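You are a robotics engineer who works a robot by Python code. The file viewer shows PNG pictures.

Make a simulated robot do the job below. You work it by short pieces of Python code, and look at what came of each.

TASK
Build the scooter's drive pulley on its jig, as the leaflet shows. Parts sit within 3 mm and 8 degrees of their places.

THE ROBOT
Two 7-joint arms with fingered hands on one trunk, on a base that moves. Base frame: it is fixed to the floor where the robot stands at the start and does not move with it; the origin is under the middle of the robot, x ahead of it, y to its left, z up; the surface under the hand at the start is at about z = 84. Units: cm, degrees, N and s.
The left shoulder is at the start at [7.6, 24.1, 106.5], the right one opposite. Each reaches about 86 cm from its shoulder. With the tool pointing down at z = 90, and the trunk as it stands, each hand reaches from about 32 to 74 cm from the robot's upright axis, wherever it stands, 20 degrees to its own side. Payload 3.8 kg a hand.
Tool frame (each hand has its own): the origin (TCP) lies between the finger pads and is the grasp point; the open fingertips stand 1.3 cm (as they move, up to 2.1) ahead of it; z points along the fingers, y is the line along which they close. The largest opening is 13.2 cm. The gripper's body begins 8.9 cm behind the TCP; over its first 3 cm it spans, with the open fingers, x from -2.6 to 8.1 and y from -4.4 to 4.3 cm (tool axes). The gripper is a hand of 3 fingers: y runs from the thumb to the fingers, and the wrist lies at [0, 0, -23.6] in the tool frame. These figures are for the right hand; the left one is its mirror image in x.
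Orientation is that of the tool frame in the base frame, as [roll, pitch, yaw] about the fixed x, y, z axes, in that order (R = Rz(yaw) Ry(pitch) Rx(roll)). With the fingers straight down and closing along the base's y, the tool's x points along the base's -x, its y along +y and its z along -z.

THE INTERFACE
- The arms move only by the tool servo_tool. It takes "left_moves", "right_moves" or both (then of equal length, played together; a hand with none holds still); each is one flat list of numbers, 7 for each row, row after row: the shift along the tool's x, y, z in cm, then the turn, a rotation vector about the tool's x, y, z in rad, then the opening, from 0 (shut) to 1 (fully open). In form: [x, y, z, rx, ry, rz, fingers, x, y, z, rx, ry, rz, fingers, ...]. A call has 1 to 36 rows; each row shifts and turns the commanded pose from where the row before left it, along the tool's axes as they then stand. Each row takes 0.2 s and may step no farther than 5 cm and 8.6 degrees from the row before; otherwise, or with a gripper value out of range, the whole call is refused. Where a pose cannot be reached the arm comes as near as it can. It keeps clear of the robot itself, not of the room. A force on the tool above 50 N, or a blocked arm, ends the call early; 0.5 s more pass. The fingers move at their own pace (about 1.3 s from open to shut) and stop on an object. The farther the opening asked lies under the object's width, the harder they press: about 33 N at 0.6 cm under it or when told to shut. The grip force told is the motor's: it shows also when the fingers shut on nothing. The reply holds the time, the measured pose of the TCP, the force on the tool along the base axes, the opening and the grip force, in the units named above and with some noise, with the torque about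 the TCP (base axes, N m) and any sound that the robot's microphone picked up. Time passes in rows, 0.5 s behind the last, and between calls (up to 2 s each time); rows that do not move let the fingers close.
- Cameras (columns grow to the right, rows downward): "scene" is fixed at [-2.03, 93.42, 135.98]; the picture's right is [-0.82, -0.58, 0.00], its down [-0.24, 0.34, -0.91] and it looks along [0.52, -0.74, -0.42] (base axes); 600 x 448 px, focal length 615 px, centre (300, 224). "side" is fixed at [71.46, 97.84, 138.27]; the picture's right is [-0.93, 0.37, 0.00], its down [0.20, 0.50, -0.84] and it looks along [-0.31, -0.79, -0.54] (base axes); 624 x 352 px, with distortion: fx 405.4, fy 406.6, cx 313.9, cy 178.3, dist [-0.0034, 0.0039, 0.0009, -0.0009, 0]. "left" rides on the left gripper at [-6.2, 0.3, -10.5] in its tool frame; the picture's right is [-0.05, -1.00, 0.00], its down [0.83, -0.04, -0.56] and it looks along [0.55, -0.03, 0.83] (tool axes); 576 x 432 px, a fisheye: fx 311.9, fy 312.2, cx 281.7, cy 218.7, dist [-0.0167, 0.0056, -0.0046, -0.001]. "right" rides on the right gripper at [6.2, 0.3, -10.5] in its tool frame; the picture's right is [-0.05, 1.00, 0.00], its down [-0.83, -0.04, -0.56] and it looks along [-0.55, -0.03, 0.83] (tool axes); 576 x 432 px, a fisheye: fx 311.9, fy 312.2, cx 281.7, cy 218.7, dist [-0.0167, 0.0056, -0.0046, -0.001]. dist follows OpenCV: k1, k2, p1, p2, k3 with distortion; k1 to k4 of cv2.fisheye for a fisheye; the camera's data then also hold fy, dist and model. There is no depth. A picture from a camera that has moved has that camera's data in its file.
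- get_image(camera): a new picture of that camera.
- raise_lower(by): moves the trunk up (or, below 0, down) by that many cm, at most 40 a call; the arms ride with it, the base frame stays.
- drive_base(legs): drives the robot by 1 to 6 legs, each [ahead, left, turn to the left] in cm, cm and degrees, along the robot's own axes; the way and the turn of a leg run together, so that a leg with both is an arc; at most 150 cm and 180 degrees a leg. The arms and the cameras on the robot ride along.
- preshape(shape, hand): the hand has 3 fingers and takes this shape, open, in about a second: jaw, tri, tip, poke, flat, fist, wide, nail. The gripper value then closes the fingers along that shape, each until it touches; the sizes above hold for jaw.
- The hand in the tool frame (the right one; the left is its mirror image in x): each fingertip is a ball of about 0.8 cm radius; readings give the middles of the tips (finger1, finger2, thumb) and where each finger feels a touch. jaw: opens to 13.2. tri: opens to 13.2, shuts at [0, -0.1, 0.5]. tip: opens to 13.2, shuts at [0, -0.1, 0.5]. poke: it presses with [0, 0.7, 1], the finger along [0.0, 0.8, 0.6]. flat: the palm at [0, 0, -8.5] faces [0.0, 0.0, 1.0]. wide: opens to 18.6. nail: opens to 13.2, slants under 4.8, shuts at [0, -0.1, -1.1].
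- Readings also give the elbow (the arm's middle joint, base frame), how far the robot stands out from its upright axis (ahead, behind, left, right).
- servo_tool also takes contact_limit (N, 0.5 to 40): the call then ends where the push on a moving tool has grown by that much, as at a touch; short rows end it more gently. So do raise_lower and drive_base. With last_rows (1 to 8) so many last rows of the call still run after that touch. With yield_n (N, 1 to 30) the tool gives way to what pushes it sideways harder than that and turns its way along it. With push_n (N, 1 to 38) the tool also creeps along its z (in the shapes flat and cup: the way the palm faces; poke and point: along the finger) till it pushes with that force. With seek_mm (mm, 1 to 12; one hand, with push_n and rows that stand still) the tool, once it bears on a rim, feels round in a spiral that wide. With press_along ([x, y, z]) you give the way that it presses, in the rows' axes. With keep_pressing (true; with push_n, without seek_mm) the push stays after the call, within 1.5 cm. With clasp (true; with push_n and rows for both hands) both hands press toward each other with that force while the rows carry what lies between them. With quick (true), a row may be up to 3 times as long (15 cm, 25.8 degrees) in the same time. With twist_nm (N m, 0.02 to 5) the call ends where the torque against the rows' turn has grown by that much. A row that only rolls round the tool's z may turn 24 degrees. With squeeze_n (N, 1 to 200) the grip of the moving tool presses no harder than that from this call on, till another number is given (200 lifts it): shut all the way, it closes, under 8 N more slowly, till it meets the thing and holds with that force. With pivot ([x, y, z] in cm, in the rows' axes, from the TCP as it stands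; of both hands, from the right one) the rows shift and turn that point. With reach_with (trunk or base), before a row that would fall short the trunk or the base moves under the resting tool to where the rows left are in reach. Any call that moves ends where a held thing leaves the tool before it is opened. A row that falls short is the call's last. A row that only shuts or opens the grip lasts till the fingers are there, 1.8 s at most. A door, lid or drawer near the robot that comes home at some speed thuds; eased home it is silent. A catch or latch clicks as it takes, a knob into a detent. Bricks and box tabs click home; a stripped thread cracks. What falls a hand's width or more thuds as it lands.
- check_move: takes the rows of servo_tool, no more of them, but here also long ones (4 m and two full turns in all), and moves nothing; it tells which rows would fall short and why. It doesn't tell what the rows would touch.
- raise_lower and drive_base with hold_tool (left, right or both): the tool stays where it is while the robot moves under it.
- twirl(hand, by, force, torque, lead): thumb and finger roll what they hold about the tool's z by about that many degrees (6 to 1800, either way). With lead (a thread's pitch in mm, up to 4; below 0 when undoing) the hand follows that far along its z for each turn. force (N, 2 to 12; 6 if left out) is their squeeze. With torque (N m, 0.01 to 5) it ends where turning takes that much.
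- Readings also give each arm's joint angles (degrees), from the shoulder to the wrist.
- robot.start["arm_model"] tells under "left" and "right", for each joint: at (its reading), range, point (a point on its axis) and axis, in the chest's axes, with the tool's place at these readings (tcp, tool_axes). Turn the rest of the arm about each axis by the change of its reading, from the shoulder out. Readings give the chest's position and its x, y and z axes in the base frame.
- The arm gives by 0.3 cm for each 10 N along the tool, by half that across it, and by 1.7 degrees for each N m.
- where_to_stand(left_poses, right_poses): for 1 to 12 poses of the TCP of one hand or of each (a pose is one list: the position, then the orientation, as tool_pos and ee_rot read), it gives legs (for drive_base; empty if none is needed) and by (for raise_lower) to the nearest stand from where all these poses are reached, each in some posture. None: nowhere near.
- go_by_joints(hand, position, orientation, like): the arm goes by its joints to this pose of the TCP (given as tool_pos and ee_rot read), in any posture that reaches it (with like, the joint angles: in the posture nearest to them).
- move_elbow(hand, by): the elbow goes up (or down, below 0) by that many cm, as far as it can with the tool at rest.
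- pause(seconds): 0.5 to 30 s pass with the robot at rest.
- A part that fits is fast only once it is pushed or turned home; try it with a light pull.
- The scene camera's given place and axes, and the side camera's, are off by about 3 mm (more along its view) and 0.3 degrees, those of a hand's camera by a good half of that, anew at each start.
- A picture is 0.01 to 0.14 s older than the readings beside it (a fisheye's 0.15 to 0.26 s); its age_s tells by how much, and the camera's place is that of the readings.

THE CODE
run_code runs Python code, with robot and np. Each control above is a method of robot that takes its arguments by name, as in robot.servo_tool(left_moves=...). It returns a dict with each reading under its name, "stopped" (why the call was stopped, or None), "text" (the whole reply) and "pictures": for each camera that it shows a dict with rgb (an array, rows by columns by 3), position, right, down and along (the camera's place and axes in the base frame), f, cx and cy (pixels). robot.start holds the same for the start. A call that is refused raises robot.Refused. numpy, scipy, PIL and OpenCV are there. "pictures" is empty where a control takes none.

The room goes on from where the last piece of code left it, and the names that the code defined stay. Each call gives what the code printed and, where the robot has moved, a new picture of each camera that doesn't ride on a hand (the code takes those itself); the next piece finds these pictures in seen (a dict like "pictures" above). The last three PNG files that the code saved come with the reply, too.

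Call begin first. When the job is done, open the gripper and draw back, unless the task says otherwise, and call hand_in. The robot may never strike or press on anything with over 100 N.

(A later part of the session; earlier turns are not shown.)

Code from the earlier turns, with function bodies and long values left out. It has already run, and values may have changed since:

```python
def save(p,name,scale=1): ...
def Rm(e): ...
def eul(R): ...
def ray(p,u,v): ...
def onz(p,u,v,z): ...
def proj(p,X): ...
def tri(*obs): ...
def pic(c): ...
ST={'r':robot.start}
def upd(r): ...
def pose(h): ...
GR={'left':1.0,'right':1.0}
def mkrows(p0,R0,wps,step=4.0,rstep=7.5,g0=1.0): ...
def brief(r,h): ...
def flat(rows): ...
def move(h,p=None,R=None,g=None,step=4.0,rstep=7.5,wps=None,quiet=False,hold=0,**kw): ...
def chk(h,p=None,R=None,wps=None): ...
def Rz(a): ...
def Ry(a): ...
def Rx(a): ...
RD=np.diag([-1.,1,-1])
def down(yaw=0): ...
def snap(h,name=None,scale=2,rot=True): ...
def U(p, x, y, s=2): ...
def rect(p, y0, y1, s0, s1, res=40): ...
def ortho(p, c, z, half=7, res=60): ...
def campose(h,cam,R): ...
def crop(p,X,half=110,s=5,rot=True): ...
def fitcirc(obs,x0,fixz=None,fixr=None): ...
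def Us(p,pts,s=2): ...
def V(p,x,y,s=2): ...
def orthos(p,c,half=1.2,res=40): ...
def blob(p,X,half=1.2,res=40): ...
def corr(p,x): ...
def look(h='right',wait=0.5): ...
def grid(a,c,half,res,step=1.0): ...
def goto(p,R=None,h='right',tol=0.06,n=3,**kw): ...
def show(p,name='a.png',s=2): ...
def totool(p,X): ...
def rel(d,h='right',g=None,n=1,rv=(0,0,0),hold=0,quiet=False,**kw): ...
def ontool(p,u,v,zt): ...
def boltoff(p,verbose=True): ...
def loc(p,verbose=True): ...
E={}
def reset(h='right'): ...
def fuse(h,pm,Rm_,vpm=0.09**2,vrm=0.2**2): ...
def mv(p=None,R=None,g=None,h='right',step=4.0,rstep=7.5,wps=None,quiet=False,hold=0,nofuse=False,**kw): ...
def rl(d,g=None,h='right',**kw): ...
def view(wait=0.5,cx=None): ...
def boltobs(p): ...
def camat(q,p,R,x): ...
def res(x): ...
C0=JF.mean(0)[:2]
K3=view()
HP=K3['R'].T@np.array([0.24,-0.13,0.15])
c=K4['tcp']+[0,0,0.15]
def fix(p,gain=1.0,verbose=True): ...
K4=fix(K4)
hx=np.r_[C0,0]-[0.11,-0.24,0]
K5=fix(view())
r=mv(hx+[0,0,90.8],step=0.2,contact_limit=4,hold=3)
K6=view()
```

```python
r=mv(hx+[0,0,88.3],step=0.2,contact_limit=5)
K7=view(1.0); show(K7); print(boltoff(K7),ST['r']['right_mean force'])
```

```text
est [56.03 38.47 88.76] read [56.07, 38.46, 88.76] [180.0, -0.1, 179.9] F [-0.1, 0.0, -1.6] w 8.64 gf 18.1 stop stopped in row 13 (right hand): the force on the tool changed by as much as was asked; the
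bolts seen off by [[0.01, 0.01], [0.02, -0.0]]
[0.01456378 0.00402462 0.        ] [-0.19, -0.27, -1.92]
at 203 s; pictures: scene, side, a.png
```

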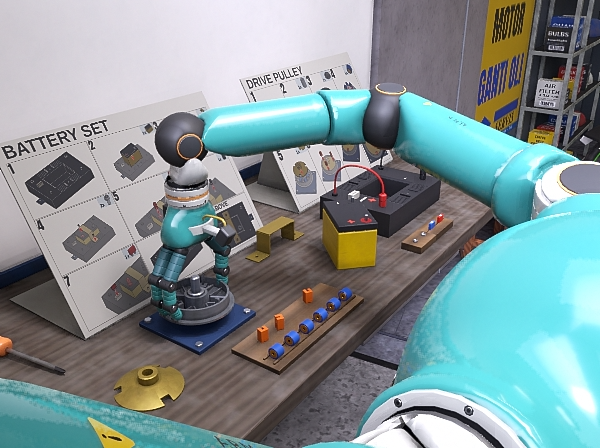

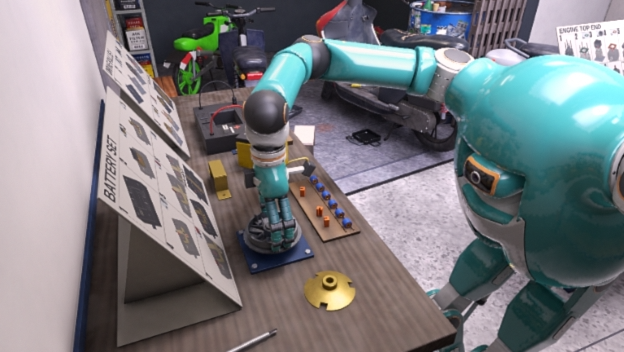

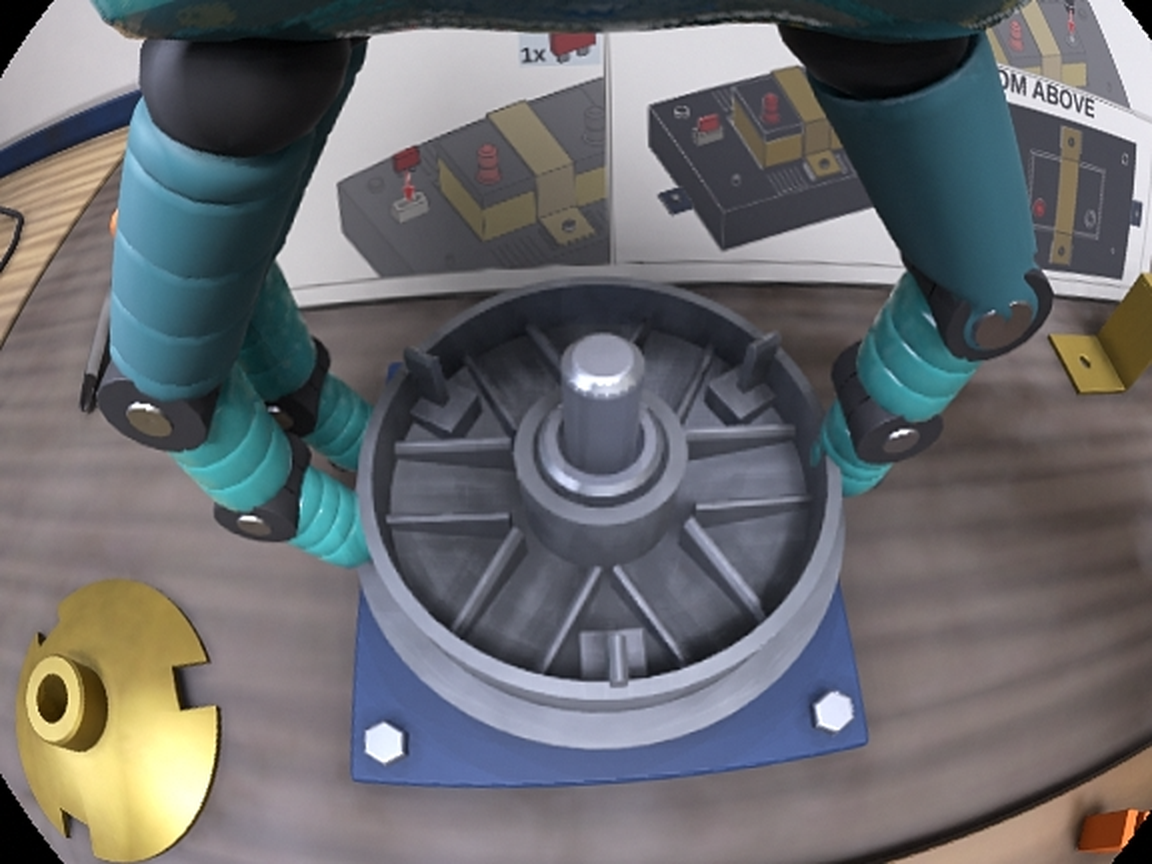

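```python
r=rl([0,0,0],g=0.92,hold=2)
r=rl([0,0,8],step=2)
J1=fix(view()); c=np.r_[C0,87.95]
r=mv([43,33,97],RD,g=1)
Rl=Ry(25)@RD
r=mv(campose('right',[43,35.5,103],Rl),Rl)
Q1=view(); show(Q1)
r=mv(campose('right',[43,25.5,103],Rl)+[0,0,2.5],Rl)
Q2=view(); show(Q2,'b.png')
save(grid(ortho(J1,c,c[2],6,70),c,6,70),'c.png')
```

```text
est [56.03 38.47 88.76] read [56.07, 38.46, 88.76] [180.0, -0.1, 179.9] F [-0.14, -0.08, -0.62] w 12.09 gf 0.1 stop None
est [56.   38.48 96.77] read [55.92, 38.51, 96.8] [180.0, -0.1, 179.9] F [0.5, -0.7, 0.2] w 12.09 gf 0.0 stop None
bolts seen off by [[-0.05, -0.07], [0.03, -0.07], [0.03, -0.04]]
est [43.02 33.01 97.  ] read [43.09, 33.04, 96.98] [179.9, 0.1, -180.0] F [-0.3, 0.1, 0.2] w 13.13 gf 0.0 stop None
est [44.19 35.2  90.87] read [44.23, 35.19, 90.88] [179.9, -24.8, 179.8] F [0.5, 0.0, -0.1] w 13.13 gf 0.0 stop None
est [44.17 25.22 93.33] read [44.11, 25.27, 93.19] [179.8, -24.7, 179.9] F [-0.1, 1.0, 0.4] w 13.13 gf 0.0 stop None
at 211 s; pictures: scene, side, a.png, b.png, c.png
```

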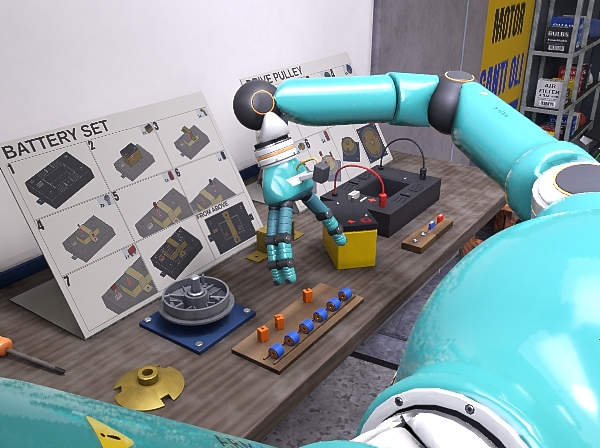

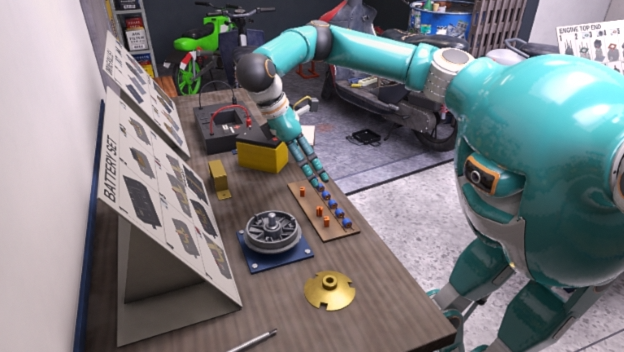

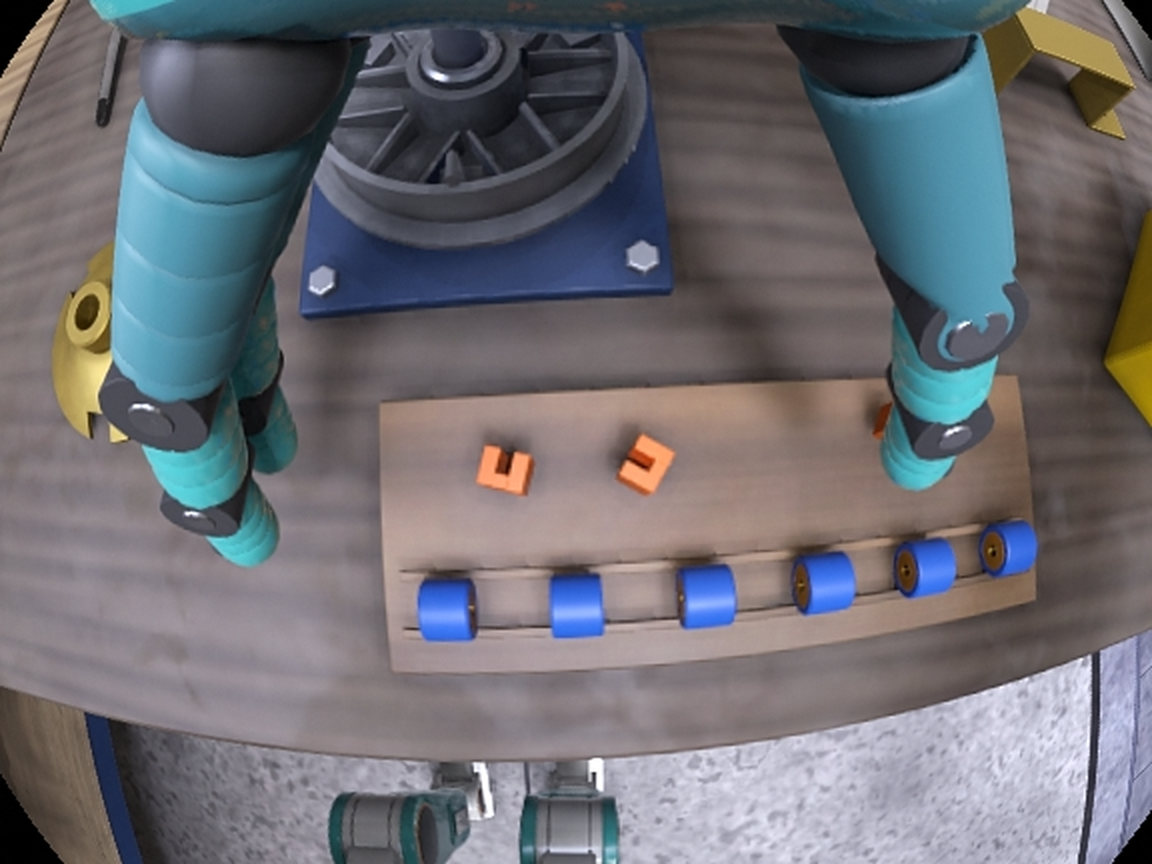

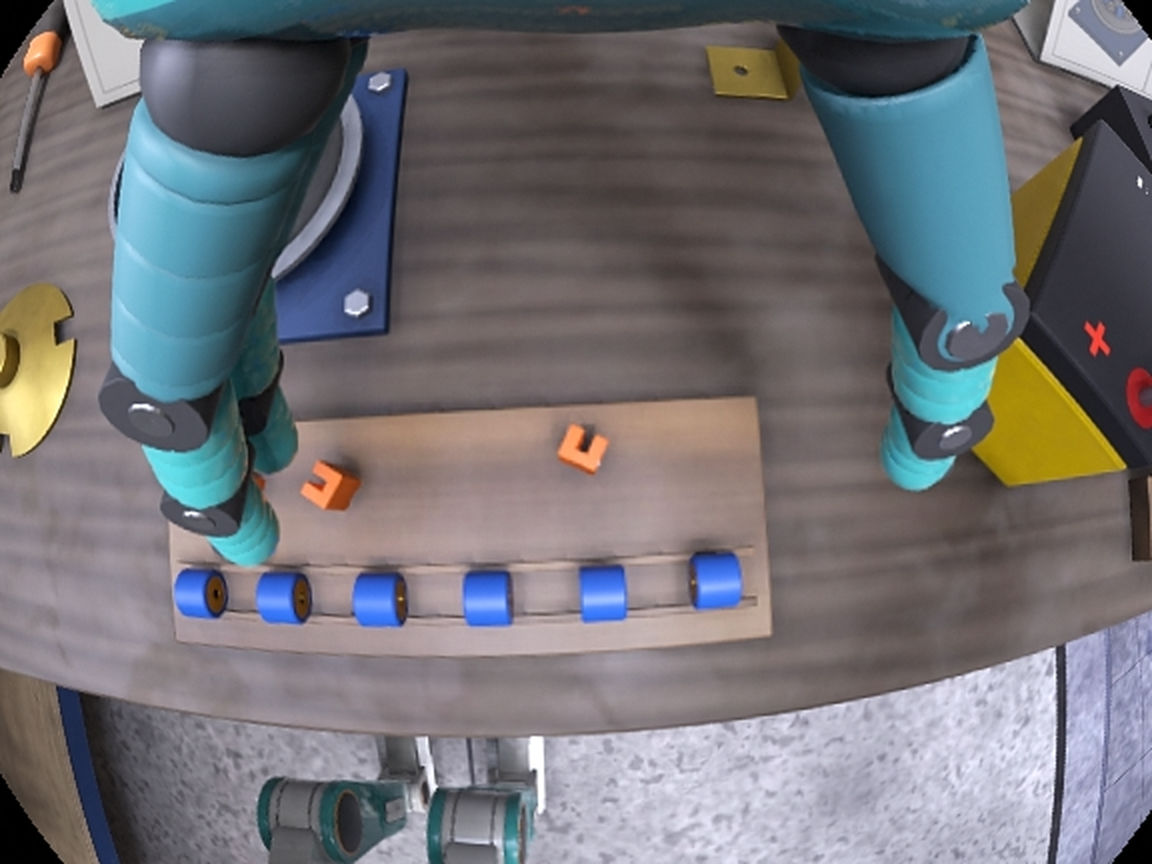

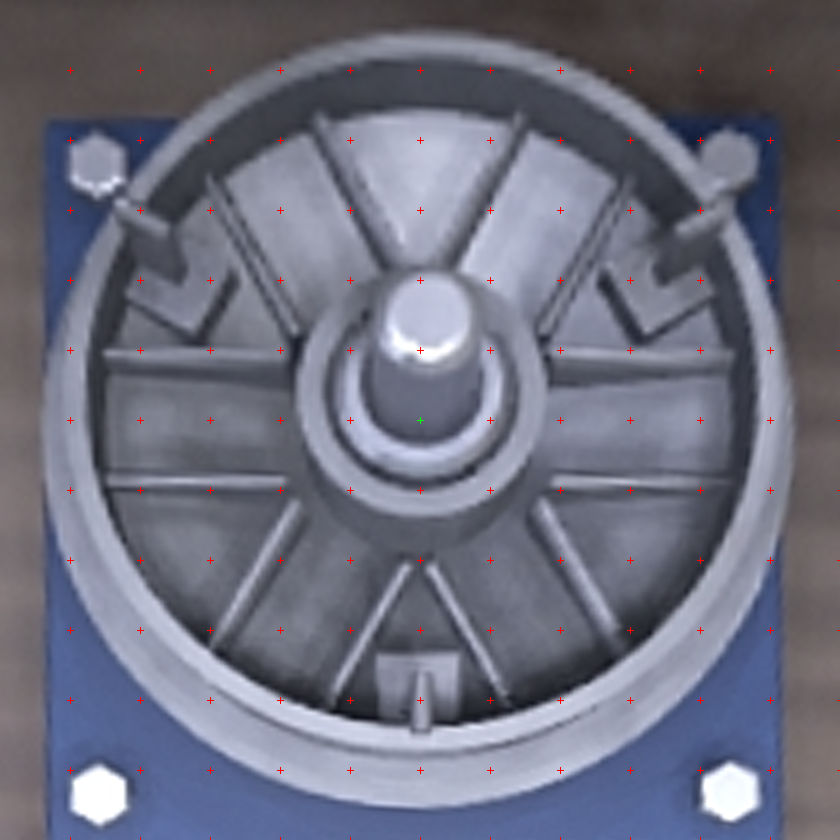

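```python
r=mv([44,30,98],RD)
ims=[]
for sh in ['tip','nail']:
    r=upd(robot.preshape(shape=sh,hand='right')); GR['right']=1
    for g in [0.17,0.1]:
        r=rl([0,0,0],g=g,hold=2,squeeze_n=6); print(sh,g,r['right_fingertips'])
        q=view(); ims.append(q['rgb'][::-1,::-1].copy())
save(np.vstack([np.hstack(ims[:2]),np.hstack(ims[2:])]),'a.png',1.3)
for nm,a,b in [('r1',(445,609),(198,593)),('r2',(577,605),(281,597)),('r3',(708,596),(378,599)),('r4',(828,582),(487,598)),('r5',(931,567),(603,593)),('r6',(1014,548),(718,580))]:
    print(nm,tri(U(Q1,*a),U(Q2,*b)))
print('board',tri(U(Q1,392,672),U(Q2,174,640)),tri(U(Q1,1036,600),U(Q2,772,636)),tri(U(Q1,1017,376),U(Q2,756,397)))
```

```text
est [43.99 30.   97.97] read [43.95, 30.0, 97.84] [179.7, 0.2, -180.0] F [-0.3, 0.7, 0.6] w 13.13 gf 0.2 stop None
est [43.99 30.   97.97] read [43.94, 29.97, 97.84] [179.6, 0.0, -179.9] F [0.03, -0.2, -0.13] w 2.18 gf 0.0 stop None
tip 0.17 [[1.21, 1.82, 0.52], [-1.21, 1.74, 0.52], [-0.04, -2.07, 0.41]]
est [43.99 30.   97.97] read [43.94, 29.97, 97.84] [179.6, 0.0, -179.9] F [0.15, -0.02, 0.05] w 1.38 gf 0.1 stop None
tip 0.1 [[1.18, 1.52, 0.48], [-1.26, 1.47, 0.53], [0.02, -1.49, 0.47]]
est [43.99 30.   97.97] read [43.94, 29.97, 97.84] [179.6, 0.0, -179.9] F [-0.09, -0.05, -0.02] w 2.35 gf 0.1 stop None
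nail 0.17 [[1.23, 1.88, -1.09], [-1.21, 1.94, -1.12], [0.03, -2.04, -1.21]]
est [43.99 30.   97.97] read [43.94, 29.97, 97.84] [179.6, 0.0, -179.9] F [-0.04, 0.1, -0.04] w 1.32 gf 0.1 stop None
nail 0.1 [[1.25, 1.41, -1.05], [-1.21, 1.41, -1.07], [0.05, -1.63, -1.19]]
r1 (array([40.58, 39.28, 85.75]), [0.05, 0.05])
r2 (array([40.63, 35.58, 85.96]), [0.04, 0.04])
r3 (array([40.65, 31.96, 86.07]), [0.02, 0.02])
r4 (array([40.68, 28.37, 86.13]), [0.03, 0.03])
r5 (array([40.69, 24.77, 86.16]), [0.02, 0.02])
r6 (array([40.81, 21.1 , 86.05]), [0.01, 0.01])
board (array([38.53, 41.23, 84.97]), [0.03, 0.03]) (array([38.55, 18.98, 84.86]), [0.03, 0.03]) (array([46.86, 19.02, 84.84]), [0.01, 0.01])
at 224 s; pictures: scene, side, a.png
```

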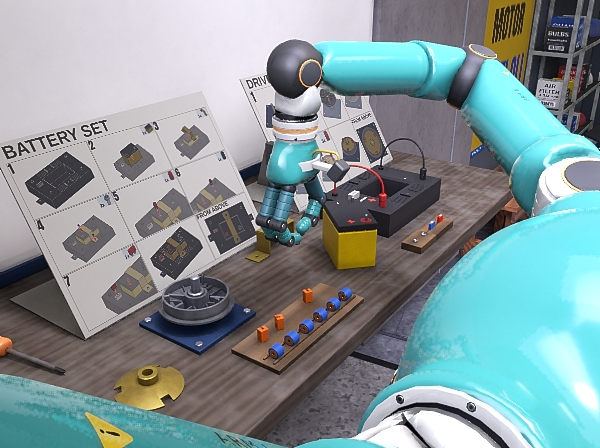

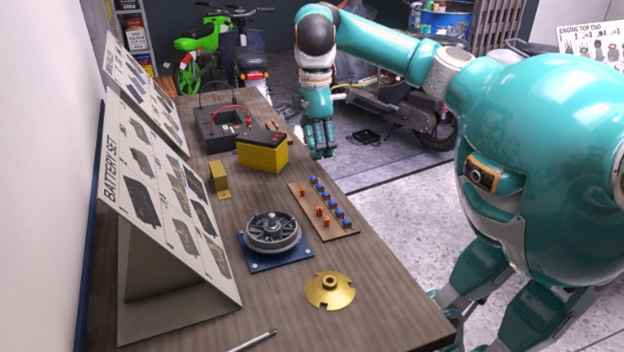

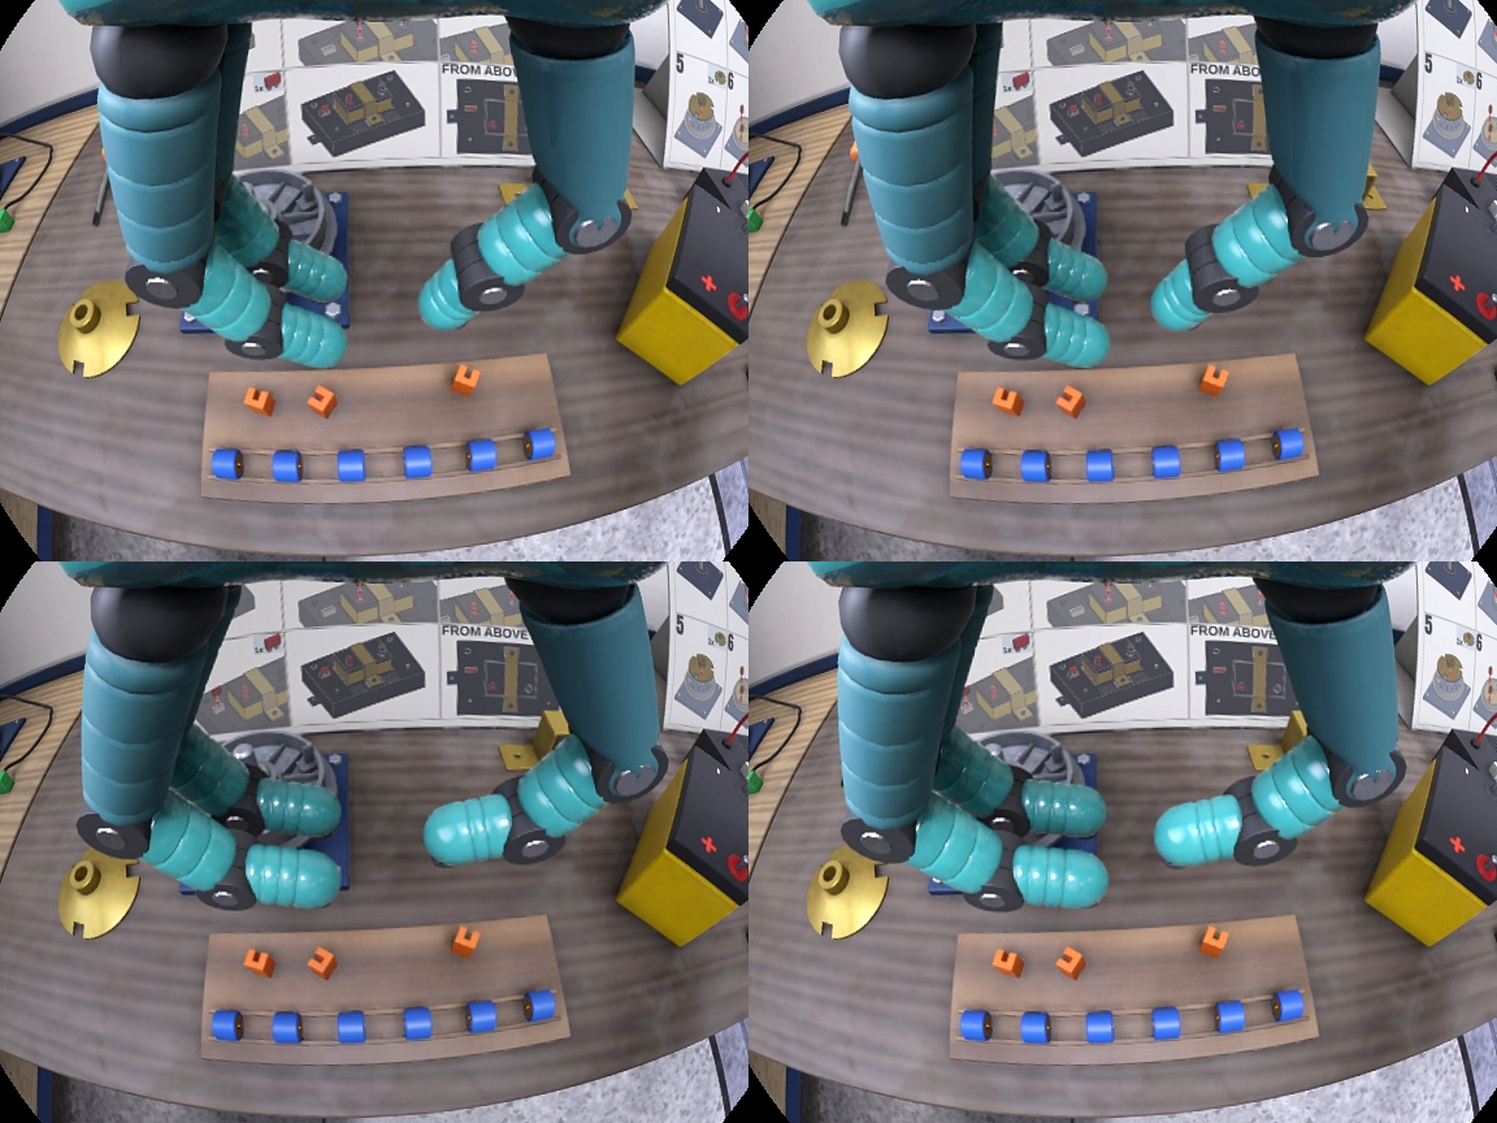

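```python
ims=[];FS={}
for sh in ['jaw','wide','tri','tip']:
    r=upd(robot.preshape(shape=sh,hand='right')); GR['right']=1
    r=rl([0,0,0],g=0.1 if sh!='wide' else 0.07,hold=2,squeeze_n=6); print(sh,r['right_fingertips'])
    q=view(); FS[sh]=q; ims.append(q['rgb'][::-1,::-1].copy())
save(np.vstack([np.hstack(ims[:2]),np.hstack(ims[2:])]),'a.png',1.3)
show(FS['tip'],'b.png')
```

```text
est [43.99 30.   97.97] read [43.94, 29.97, 97.84] [179.6, 0.0, -179.9] F [0.08, 0.04, -0.11] w 1.26 gf 0.1 stop None
jaw [[1.16, 1.44, 0.55], [-1.24, 1.54, 0.51], [0.02, -1.51, 0.41]]
est [43.99 30.   97.97] read [43.94, 29.97, 97.84] [179.6, 0.0, -179.9] F [-0.1, -0.1, 0.05] w 1.25 gf 0.0 stop None
wide [[1.17, 1.43, 0.49], [-1.25, 1.38, 0.51], [0.03, -1.67, 0.38]]
est [43.99 30.   97.97] read [43.94, 29.97, 97.84] [179.6, 0.0, -179.9] F [0.14, 0.0, -0.14] w 1.3 gf 0.1 stop None
tri [[1.26, 1.44, 0.54], [-1.27, 1.38, 0.56], [-0.01, -1.52, 0.34]]
est [43.99 30.   97.97] read [43.94, 29.97, 97.84] [179.6, 0.0, -179.9] F [-0.01, -0.13, 0.11] w 1.37 gf 0.1 stop None
tip [[1.12, 1.32, 0.5], [-1.29, 1.39, 0.55], [0.0, -1.58, 0.39]]
at 243 s; pictures: scene, side, a.png, b.png
```

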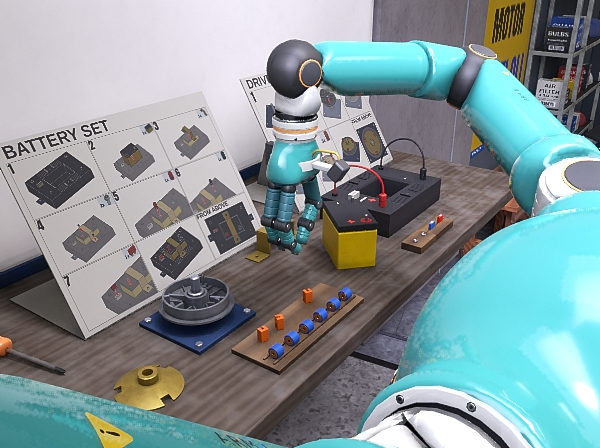

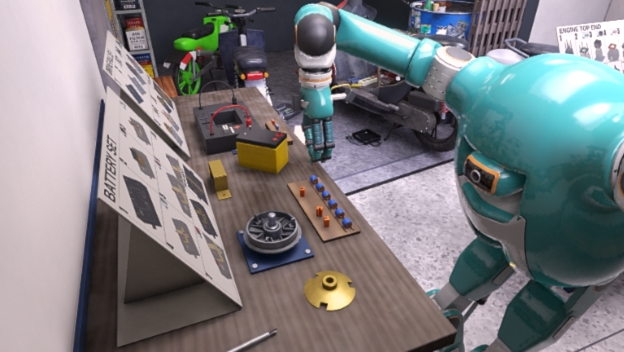

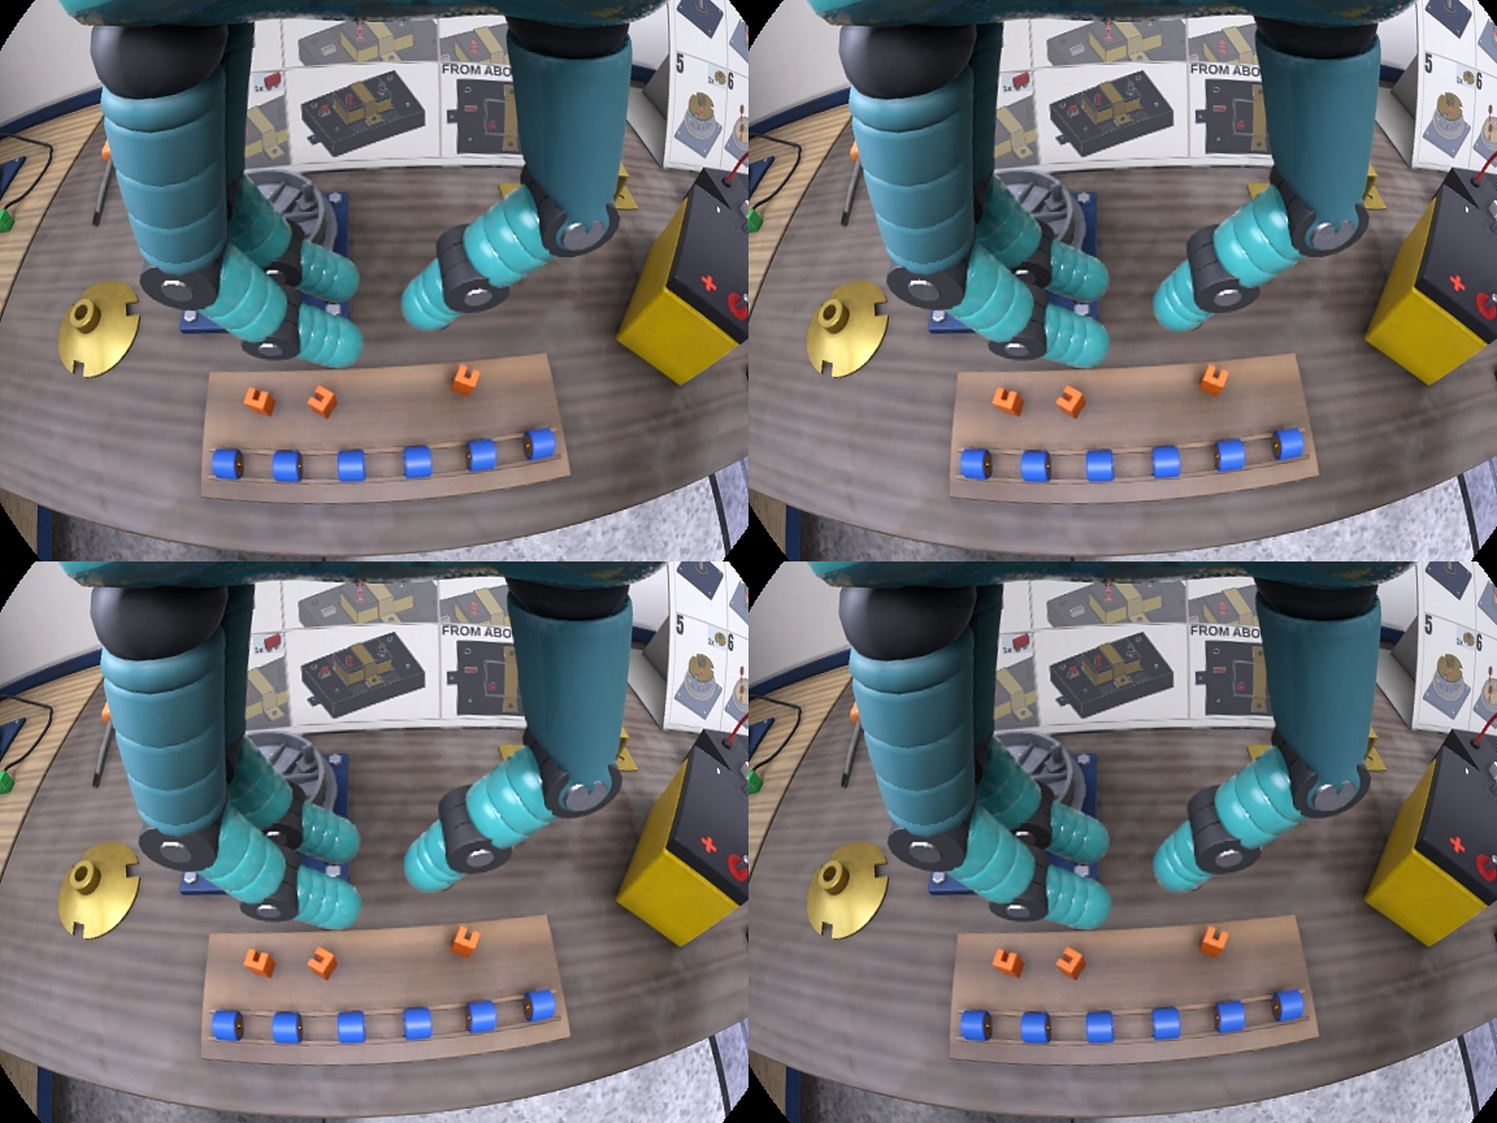

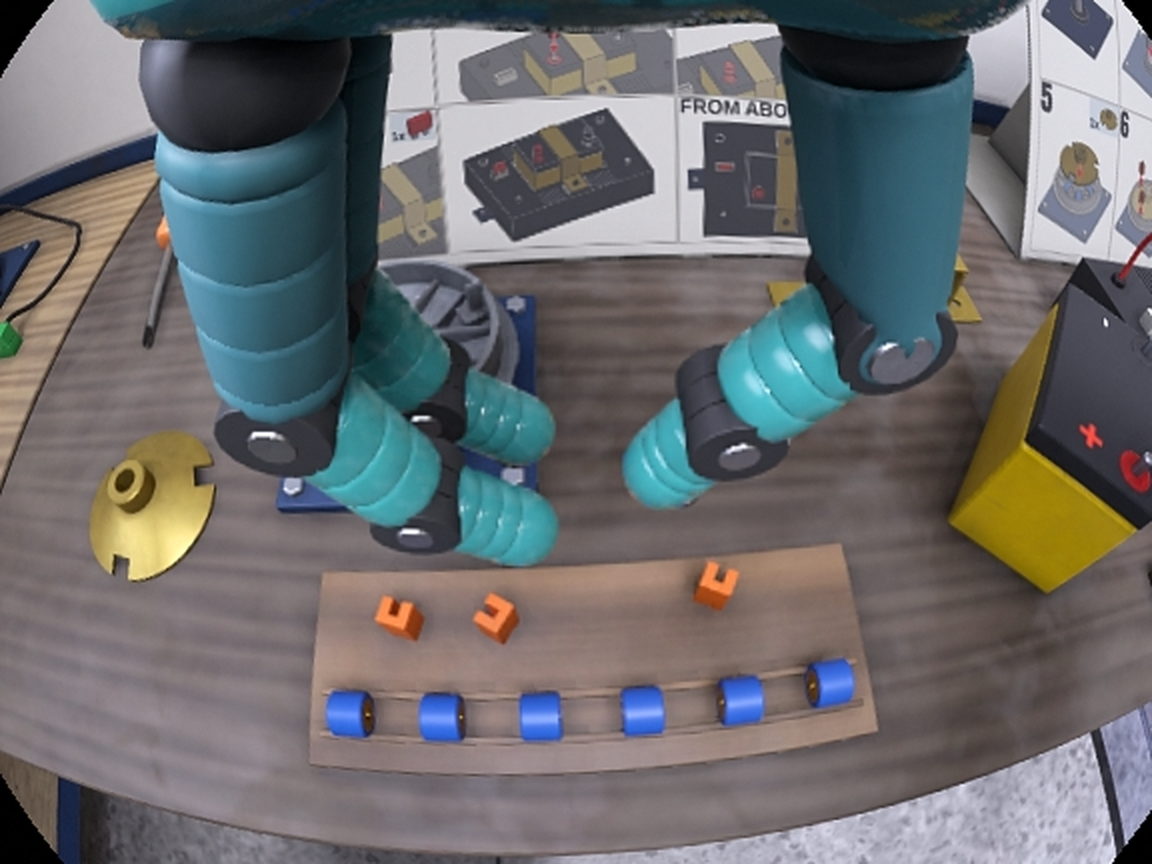

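```python
def ontoolx(p,u,v,xt):
    o,d=ray(p,u,v); o=p['R'].T@(o-p['tcp']); d=p['R'].T@d
    return (o+d*(xt-o[0])/d[0]).round(2)
q=FS['tip']
print('f DIP',ontoolx(q,*U(q,413,536)[1:],2.1),'PIP',ontoolx(q,*U(q,268,445)[1:],2.2),'tip',ontoolx(q,*U(q,518,526)[1:],1.2))
print('f2 DIP',ontoolx(q,*U(q,427,422)[1:],-0.3),'tip',ontoolx(q,*U(q,520,430)[1:],-1.2))
print('t IP',ontoolx(q,*U(q,738,454)[1:],0.95),'MP',ontoolx(q,*U(q,902,361)[1:],1.1),'tip',ontoolx(q,*U(q,661,470)[1:],0))
r=rl([0,0,0],g=0.3,hold=1)
r=mv([40.7,21.2,90],RD)
Q3=view()
r=mv([40.7,24.8,90],RD)
Q4=view()
r=mv([40.7,23,91],down(-90))
Q5=view()
c=[40.7,23,85.8]
save(np.hstack([grid(ortho(q,c,c[2],3.5,70),c,3.5,70) for q in (Q3,Q4,Q5)]),'a.png')
show(Q5,'b.png')
```

```text
f DIP [ 2.1   3.04 -1.25] PIP [ 2.2   4.26 -4.33] tip [1.2  1.44 0.42]
f2 DIP [-0.3   3.02 -1.06] tip [-1.2   1.43  0.71]
t IP [ 0.95 -2.51 -1.48] MP [ 1.1  -4.53 -4.13] tip [ 0.   -1.48  0.62]
est [43.99 30.   97.97] read [43.94, 29.97, 97.84] [179.6, 0.0, -179.9] F [0.08, -0.12, 0.1] w 3.93 gf 0.1 stop None
est [40.69 21.22 90.  ] read [40.65, 21.3, 90.02] [179.6, 0.1, -179.8] F [0.5, -0.5, -0.8] w 3.93 gf 0.1 stop None
est [40.69 24.78 90.02] read [40.65, 24.73, 90.08] [-179.8, 0.4, 179.9] F [-0.4, 0.2, 0.2] w 3.93 gf 0.0 stop None
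est [40.7  22.99 90.98] read [40.69, 22.96, 90.93] [179.9, 0.2, 90.1] F [-0.9, 0.6, 0.4] w 3.93 gf 0.0 stop None
at 250 s; pictures: scene, side, a.png, b.png
```

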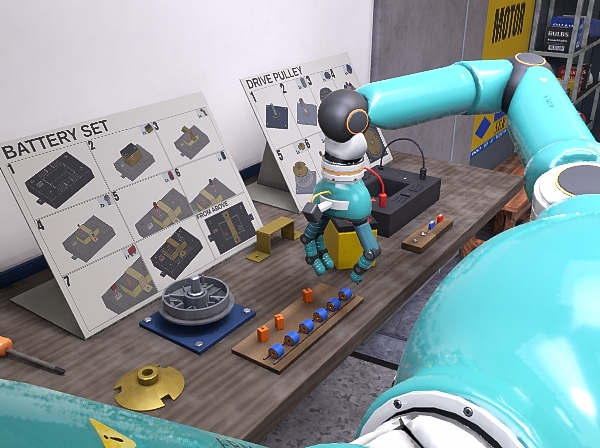

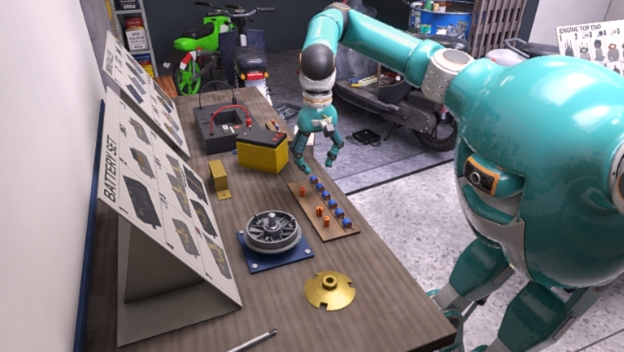

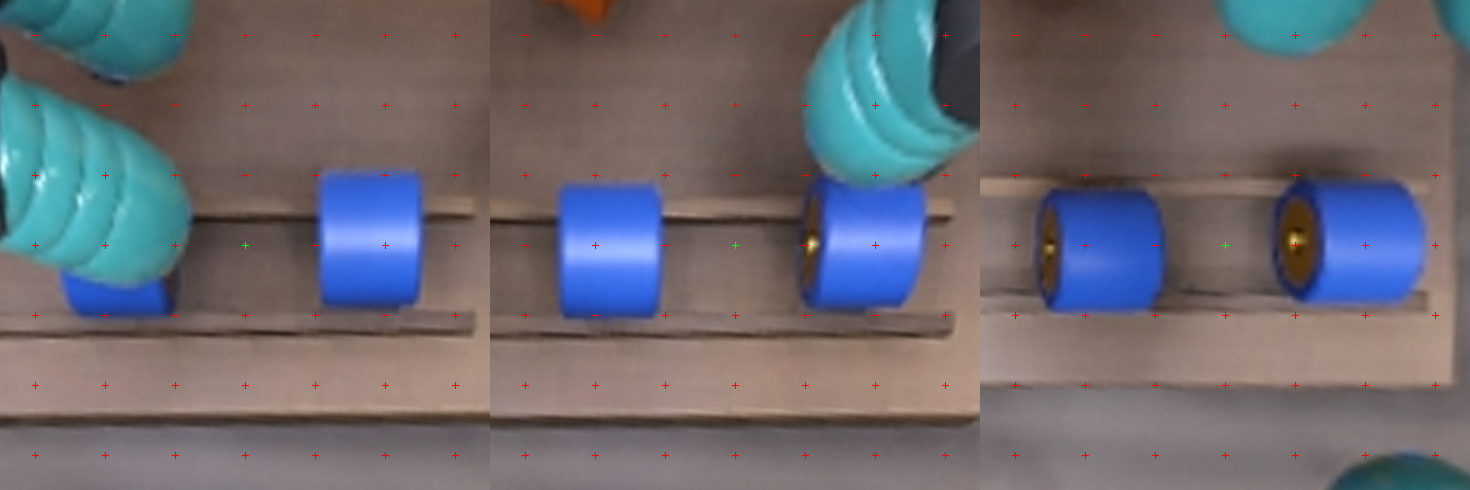

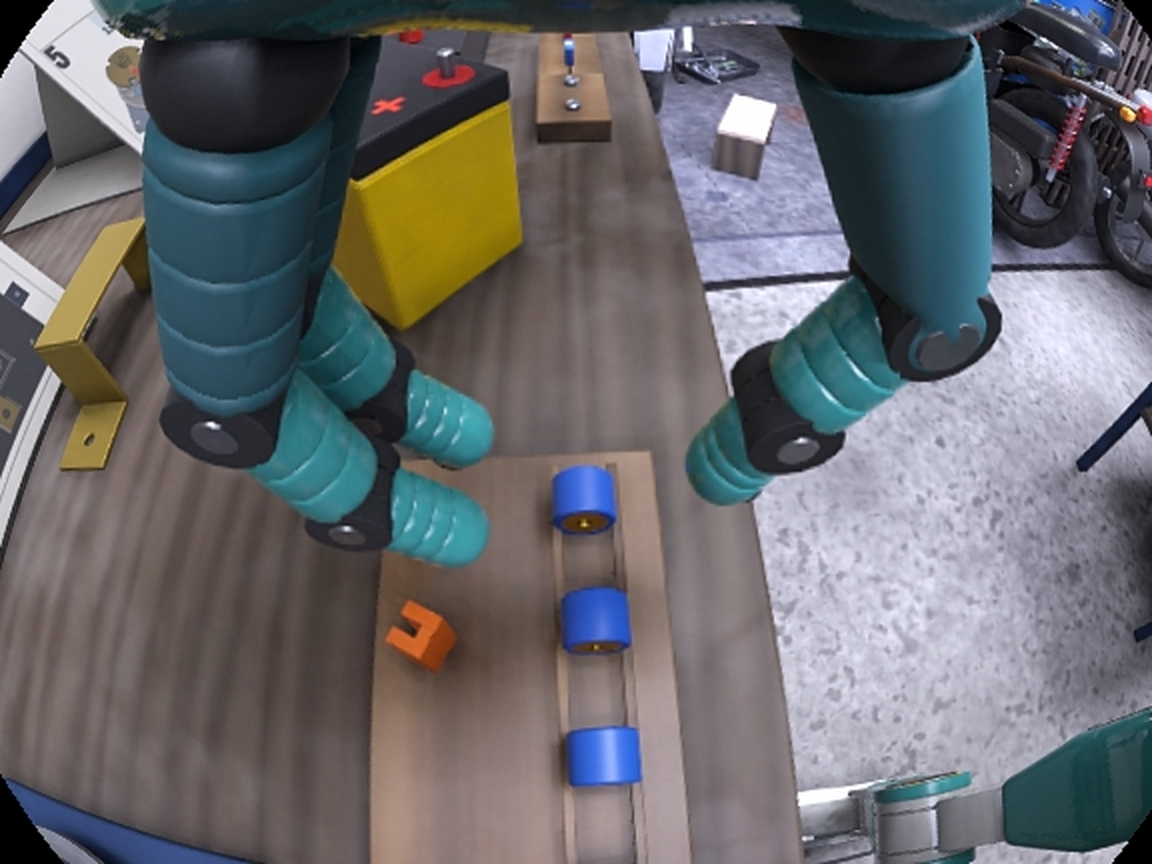

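```python
from scipy.spatial import cKDTree
def ring(r0,r1,z0,z1):
    pts=[]
    for r_ in np.arange(r0,r1+1e-6,(r1-r0)/max(1,int((r1-r0)/0.1))):
        t=np.arange(0,2*np.pi,0.07/r_ if r_>0.05 else 7); pts.append(np.c_[r_*np.cos(t),r_*np.sin(t),np.full_like(t,z1)])
    for r_ in (r0,r1):
        if r_<0.05: continue
        for z in np.arange(z0,z1,0.1):
            t=np.arange(0,2*np.pi,0.07/r_); pts.append(np.c_[r_*np.cos(t),r_*np.sin(t),np.full_like(t,z)])
    return np.vstack(pts)
def box(x0,x1,y0,y1,z0,z1,a):
    g=np.array(np.meshgrid(np.linspace(x0,x1,int((x1-x0)/0.08)+2),np.linspace(y0,y1,int((y1-y0)/0.08)+2),np.linspace(z0,z1,int((z1-z0)/0.08)+2))).reshape(3,-1).T
    return g@Rz(a).T
def rollerpts(a,rho=2.56,z=87.9):
    t,s_=np.meshgrid(np.linspace(0,2*np.pi,70),np.linspace(-.7,.7,16))
    return np.c_[rho+.85*np.cos(t.ravel()),s_.ravel(),z+.85*np.sin(t.ravel())]@Rz(a).T
# local frame: channel along +x, rib at +30 deg
OBST=np.vstack([ring(1.2,1.7,88,88.92),ring(0.6,1.15,88.8,89.1),ring(0,0.63,89,91.7),ring(4.6,4.85,88,88.95)]+[box(3.9,4.6,-.11,.11,88,89.5,a) for a in (30,150,270)]+[rollerpts(a) for a in (60,-60)])
KD=cKDTree(OBST)
def fingerballs(yf,yt):
    B=[]
    for s_ in np.linspace(0,1,9):
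        for x in (1.2,-1.2): B.append([x,yf+1.6*s_,0.52-1.67*s_,0.8+0.15*s_])
        B.append([0,-yt-1.0*s_,0.4-1.88*s_,0.8+0.2*s_])
    return np.array(B)
FB=np.vstack([fingerballs(1.35,1.45),fingerballs(1.65,1.75)])
def lowest(rho,yaw,pitch,hb=0.4):
    R=Ry(pitch)@down(yaw)
    for z in np.arange(88,91,0.03):
        tcp=np.array([rho,0,z])-R@np.array([0,0,0.52+hb])
        d,_=KD.query(tcp+FB[:,:3]@R.T)
        if (d-FB[:,3]).min()>0: return round(z,2)
for yaw,nm in [(180,'thumb on rib side'),(0,'fingers on rib side')]:
    print(nm)
    for pitch in (-20,-10,0,10,20):
        print(pitch,[lowest(rho,yaw,pitch) for rho in (2.6,2.75,2.9,3.05,3.2,3.35,3.5,3.65)])
```

```text
thumb on rib side
-20 [np.float64(89.74), np.float64(89.71), np.float64(89.65), np.float64(89.62), np.float64(89.71), np.float64(89.77), np.float64(89.8), np.float64(89.83)]
-10 [np.float64(89.53), np.float64(89.47), np.float64(89.53), np.float64(89.65), np.float64(89.74), np.float64(89.77), np.float64(89.8), np.float64(89.8)]
0 [np.float64(89.29), np.float64(89.47), np.float64(89.62), np.float64(89.71), np.float64(89.74), np.float64(89.77), np.float64(89.8), np.float64(89.77)]
10 [np.float64(89.47), np.float64(89.56), np.float64(89.68), np.float64(89.74), np.float64(89.77), np.float64(89.8), np.float64(89.77), np.float64(89.77)]
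20 [np.float64(89.68), np.float64(89.77), np.float64(89.8), np.float64(89.8), np.float64(89.83), np.float64(89.8), np.float64(89.8), np.float64(89.77)]
fingers on rib side
-20 [np.float64(89.74), np.float64(89.71), np.float64(89.65), np.float64(89.59), np.float64(89.59), np.float64(89.56), np.float64(89.47), np.float64(89.38)]
-10 [np.float64(89.65), np.float64(89.62), np.float64(89.56), np.float64(89.5), np.float64(89.41), np.float64(89.35), np.float64(89.26), np.float64(89.17)]
0 [np.float64(89.83), np.float64(89.77), np.float64(89.74), np.float64(89.65), np.float64(89.56), np.float64(89.44), np.float64(89.35), np.float64(89.35)]
10 [np.float64(90.04), np.float64(89.98), np.float64(89.92), np.float64(89.83), np.float64(89.74), np.float64(89.59), np.float64(89.56), np.float64(89.53)]
20 [np.float64(90.25), np.float64(90.19), np.float64(90.13), np.float64(90.07), np.float64(89.95), np.float64(89.8), np.float64(89.8), np.float64(89.77)]
at 250 s; pictures: none, as the robot has not moved
```

```python
WALLS=np.vstack([box(1.9,4.55,sg*0.91-.08,sg*0.91+.08,87.8,87.95,a) for a in (0,60,-60) for sg in (1,-1)])
KD2=cKDTree(np.vstack([OBST,WALLS]))
def diag(fx,L=2.95):
    yy=np.sqrt(L**2-1.2**2)/2
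    th=np.array([0,-yy,0.4]); fi=np.array([fx,yy,0.52]); u=(fi-th)/np.linalg.norm(fi-th); mid=(th+fi)/2
    B=[]
    for s_ in np.linspace(0,1,9):
        for op in (0,0.3):
            B.append([fx,yy+op+1.6*s_,0.52-1.67*s_,0.8+0.15*s_]); B.append([0,-yy-op-1.0*s_,0.4-1.88*s_,0.8+0.2*s_])
        for y2 in (0.8,yy+0.3): B.append([-fx,y2+1.6*s_,0.52-1.67*s_,0.8+0.15*s_])
    for s_ in np.linspace(0,1,6):
        for x in (1.2,-1.2): B.append([x,yy+1.6+1.2*s_,-1.15-3.1*s_,1.0])
        B.append([0,-yy-1-2*s_,-1.48-2.7*s_,1.1])
    return u,mid,np.array(B)
def lowest2(rho,fx,sg,tilt,hb=0.3):
    u,mid,B=diag(fx)
    w=np.array([0,0,1.])-u*u[2]; w/=np.linalg.norm(w); A=np.stack([u,w,np.cross(u,w)],1)
    u2=np.array([0,sg,0.]); w2=Ry(tilt)@np.array([0,0,-1.]); R=np.stack([u2,w2,np.cross(u2,w2)],1)@A.T
    for z in np.arange(87.9,91,0.04):
        tcp=np.array([rho,0,z+hb])-R@mid
        d,_=KD2.query(tcp+B[:,:3]@R.T)
        if (d-B[:,3]).min()>0: return float(round(z,2))
for fx in (1.2,-1.2):
  for sg,nm in [(-1,'thumb on rib side'),(1,'finger on rib side')]:
    print(fx,nm)
    for tilt in (-45,-30,-15,0,15,30,45):
        print(tilt,[lowest2(rho,fx,sg,tilt) for rho in (2.6,2.75,2.9,3.05,3.2,3.35,3.5,3.65)])
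```

```text
1.2 thumb on rib side
-45 [None, None, None, None, None, None, None, None]
-30 [None, None, None, None, None, None, None, None]
-15 [None, None, None, None, None, None, None, None]
0 [None, None, None, None, None, None, None, 89.98]
15 [None, None, None, None, None, None, 90.06, 90.02]
30 [None, None, None, 90.9, 90.46, 90.1, 90.06, 90.06]
45 [90.66, 90.5, 89.98, 90.06, 90.1, 90.1, 90.1, 90.06]
1.2 finger on rib side
-45 [89.5, 89.7, 89.78, 89.86, 89.9, 89.9, 89.94, 89.9]
-30 [89.54, 89.74, 89.82, 89.9, 89.94, 89.94, 89.94, 89.9]
-15 [89.62, 89.78, 89.86, 89.94, 89.98, 89.98, 89.94, 89.94]
0 [89.66, 89.82, 89.9, 89.94, 89.98, 90.02, 89.98, 89.98]
15 [90.1, 90.06, 90.02, 90.02, 90.02, 90.02, 90.02, 89.98]
30 [90.66, 90.66, 90.66, 90.62, 90.54, 90.5, 90.42, 90.34]
45 [None, None, None, None, None, None, None, 90.98]
-1.2 thumb on rib side
-45 [89.14, 89.66, 89.86, 89.98, 90.06, 90.1, 90.1, 90.1]
-30 [89.06, 89.62, 89.82, 89.94, 90.02, 90.06, 90.1, 90.06]
-15 [89.06, 89.54, 89.78, 89.9, 89.98, 90.02, 90.06, 90.06]
0 [89.54, 89.54, 89.74, 89.86, 89.94, 89.98, 90.02, 90.02]
15 [90.1, 90.06, 90.02, 90.02, 90.02, 89.98, 89.98, 89.98]
30 [90.66, 90.66, 90.66, 90.62, 90.54, 90.5, 90.42, 90.34]
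45 [None, None, None, None, None, None, None, 90.98]
-1.2 finger on rib side
-45 [None, None, None, None, None, None, None, None]
-30 [None, None, None, None, None, None, None, None]
-15 [None, None, None, None, None, None, None, None]
0 [None, None, None, None, None, None, None, 89.98]
15 [None, None, None, None, None, None, 89.98, 89.98]
30 [None, None, None, 90.9, 90.46, 89.94, 89.94, 89.94]
45 [90.66, 90.5, 89.7, 89.82, 89.9, 89.9, 89.94, 89.9]
at 250 s; pictures: none, as the robot has not moved
```

```python
r=mv([40.75,21.21,89.5],RD,g=0.18,hold=2)
r=mv([40.75,21.21,86.75],step=0.5,contact_limit=3)
G0=view(); show(G0,'a.png')
r=rl([0,0,0],g=0,hold=3,squeeze_n=4); print(r['right_fingertips'],r.get('right_touch'))
G1=view()
r=rl([0,0,0.6],step=0.3,hold=2); print(r['right_fingertips'],r.get('right_touch'))
G2=view()
def zoom(p,half=55,s=5): return crop(p,p['tcp']+p['R']@[0,0,0.9],half,s)
save(np.hstack([zoom(q,50) for q in (G0,G1,G2)]),'b.png')
```

```text
est [40.75 21.16 89.56] read [40.74, 21.03, 89.69] [-180.0, 0.2, -179.8] F [0.25, -0.23, 0.23] w 2.23 gf 0.0 stop None
est [40.77 21.25 86.73] read [40.82, 21.38, 86.68] [-180.0, 0.1, -179.9] F [-0.2, 0.0, 0.4] w 2.24 gf 0.0 stop None
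est [40.77 21.25 86.73] read [40.84, 21.36, 86.73] [-180.0, 0.2, -179.9] F [0.05, -0.06, 0.47] w 0.83 gf 4.2 stop None
[[1.23, 1.16, 0.58], [-1.26, 1.2, 0.47], [0.07, -1.37, 0.34]] [[0.8, 0.75, 0.68], [-0.83, 0.65, 0.76], [0.01, -0.59, 0.55]]
est [40.77 21.25 87.34] read [40.8, 21.23, 87.37] [-180.0, 0.2, -179.9] F [-0.25, 0.04, -0.14] w 0.85 gf 3.8 stop None
[[1.23, 1.16, 0.58], [-1.26, 1.2, 0.47], [0.07, -1.37, 0.34]] [[0.79, 0.67, 0.69], [-0.68, 0.69, 0.68], [-0.01, -0.55, 0.45]]
at 259 s; pictures: scene, side, a.png, b.png
```

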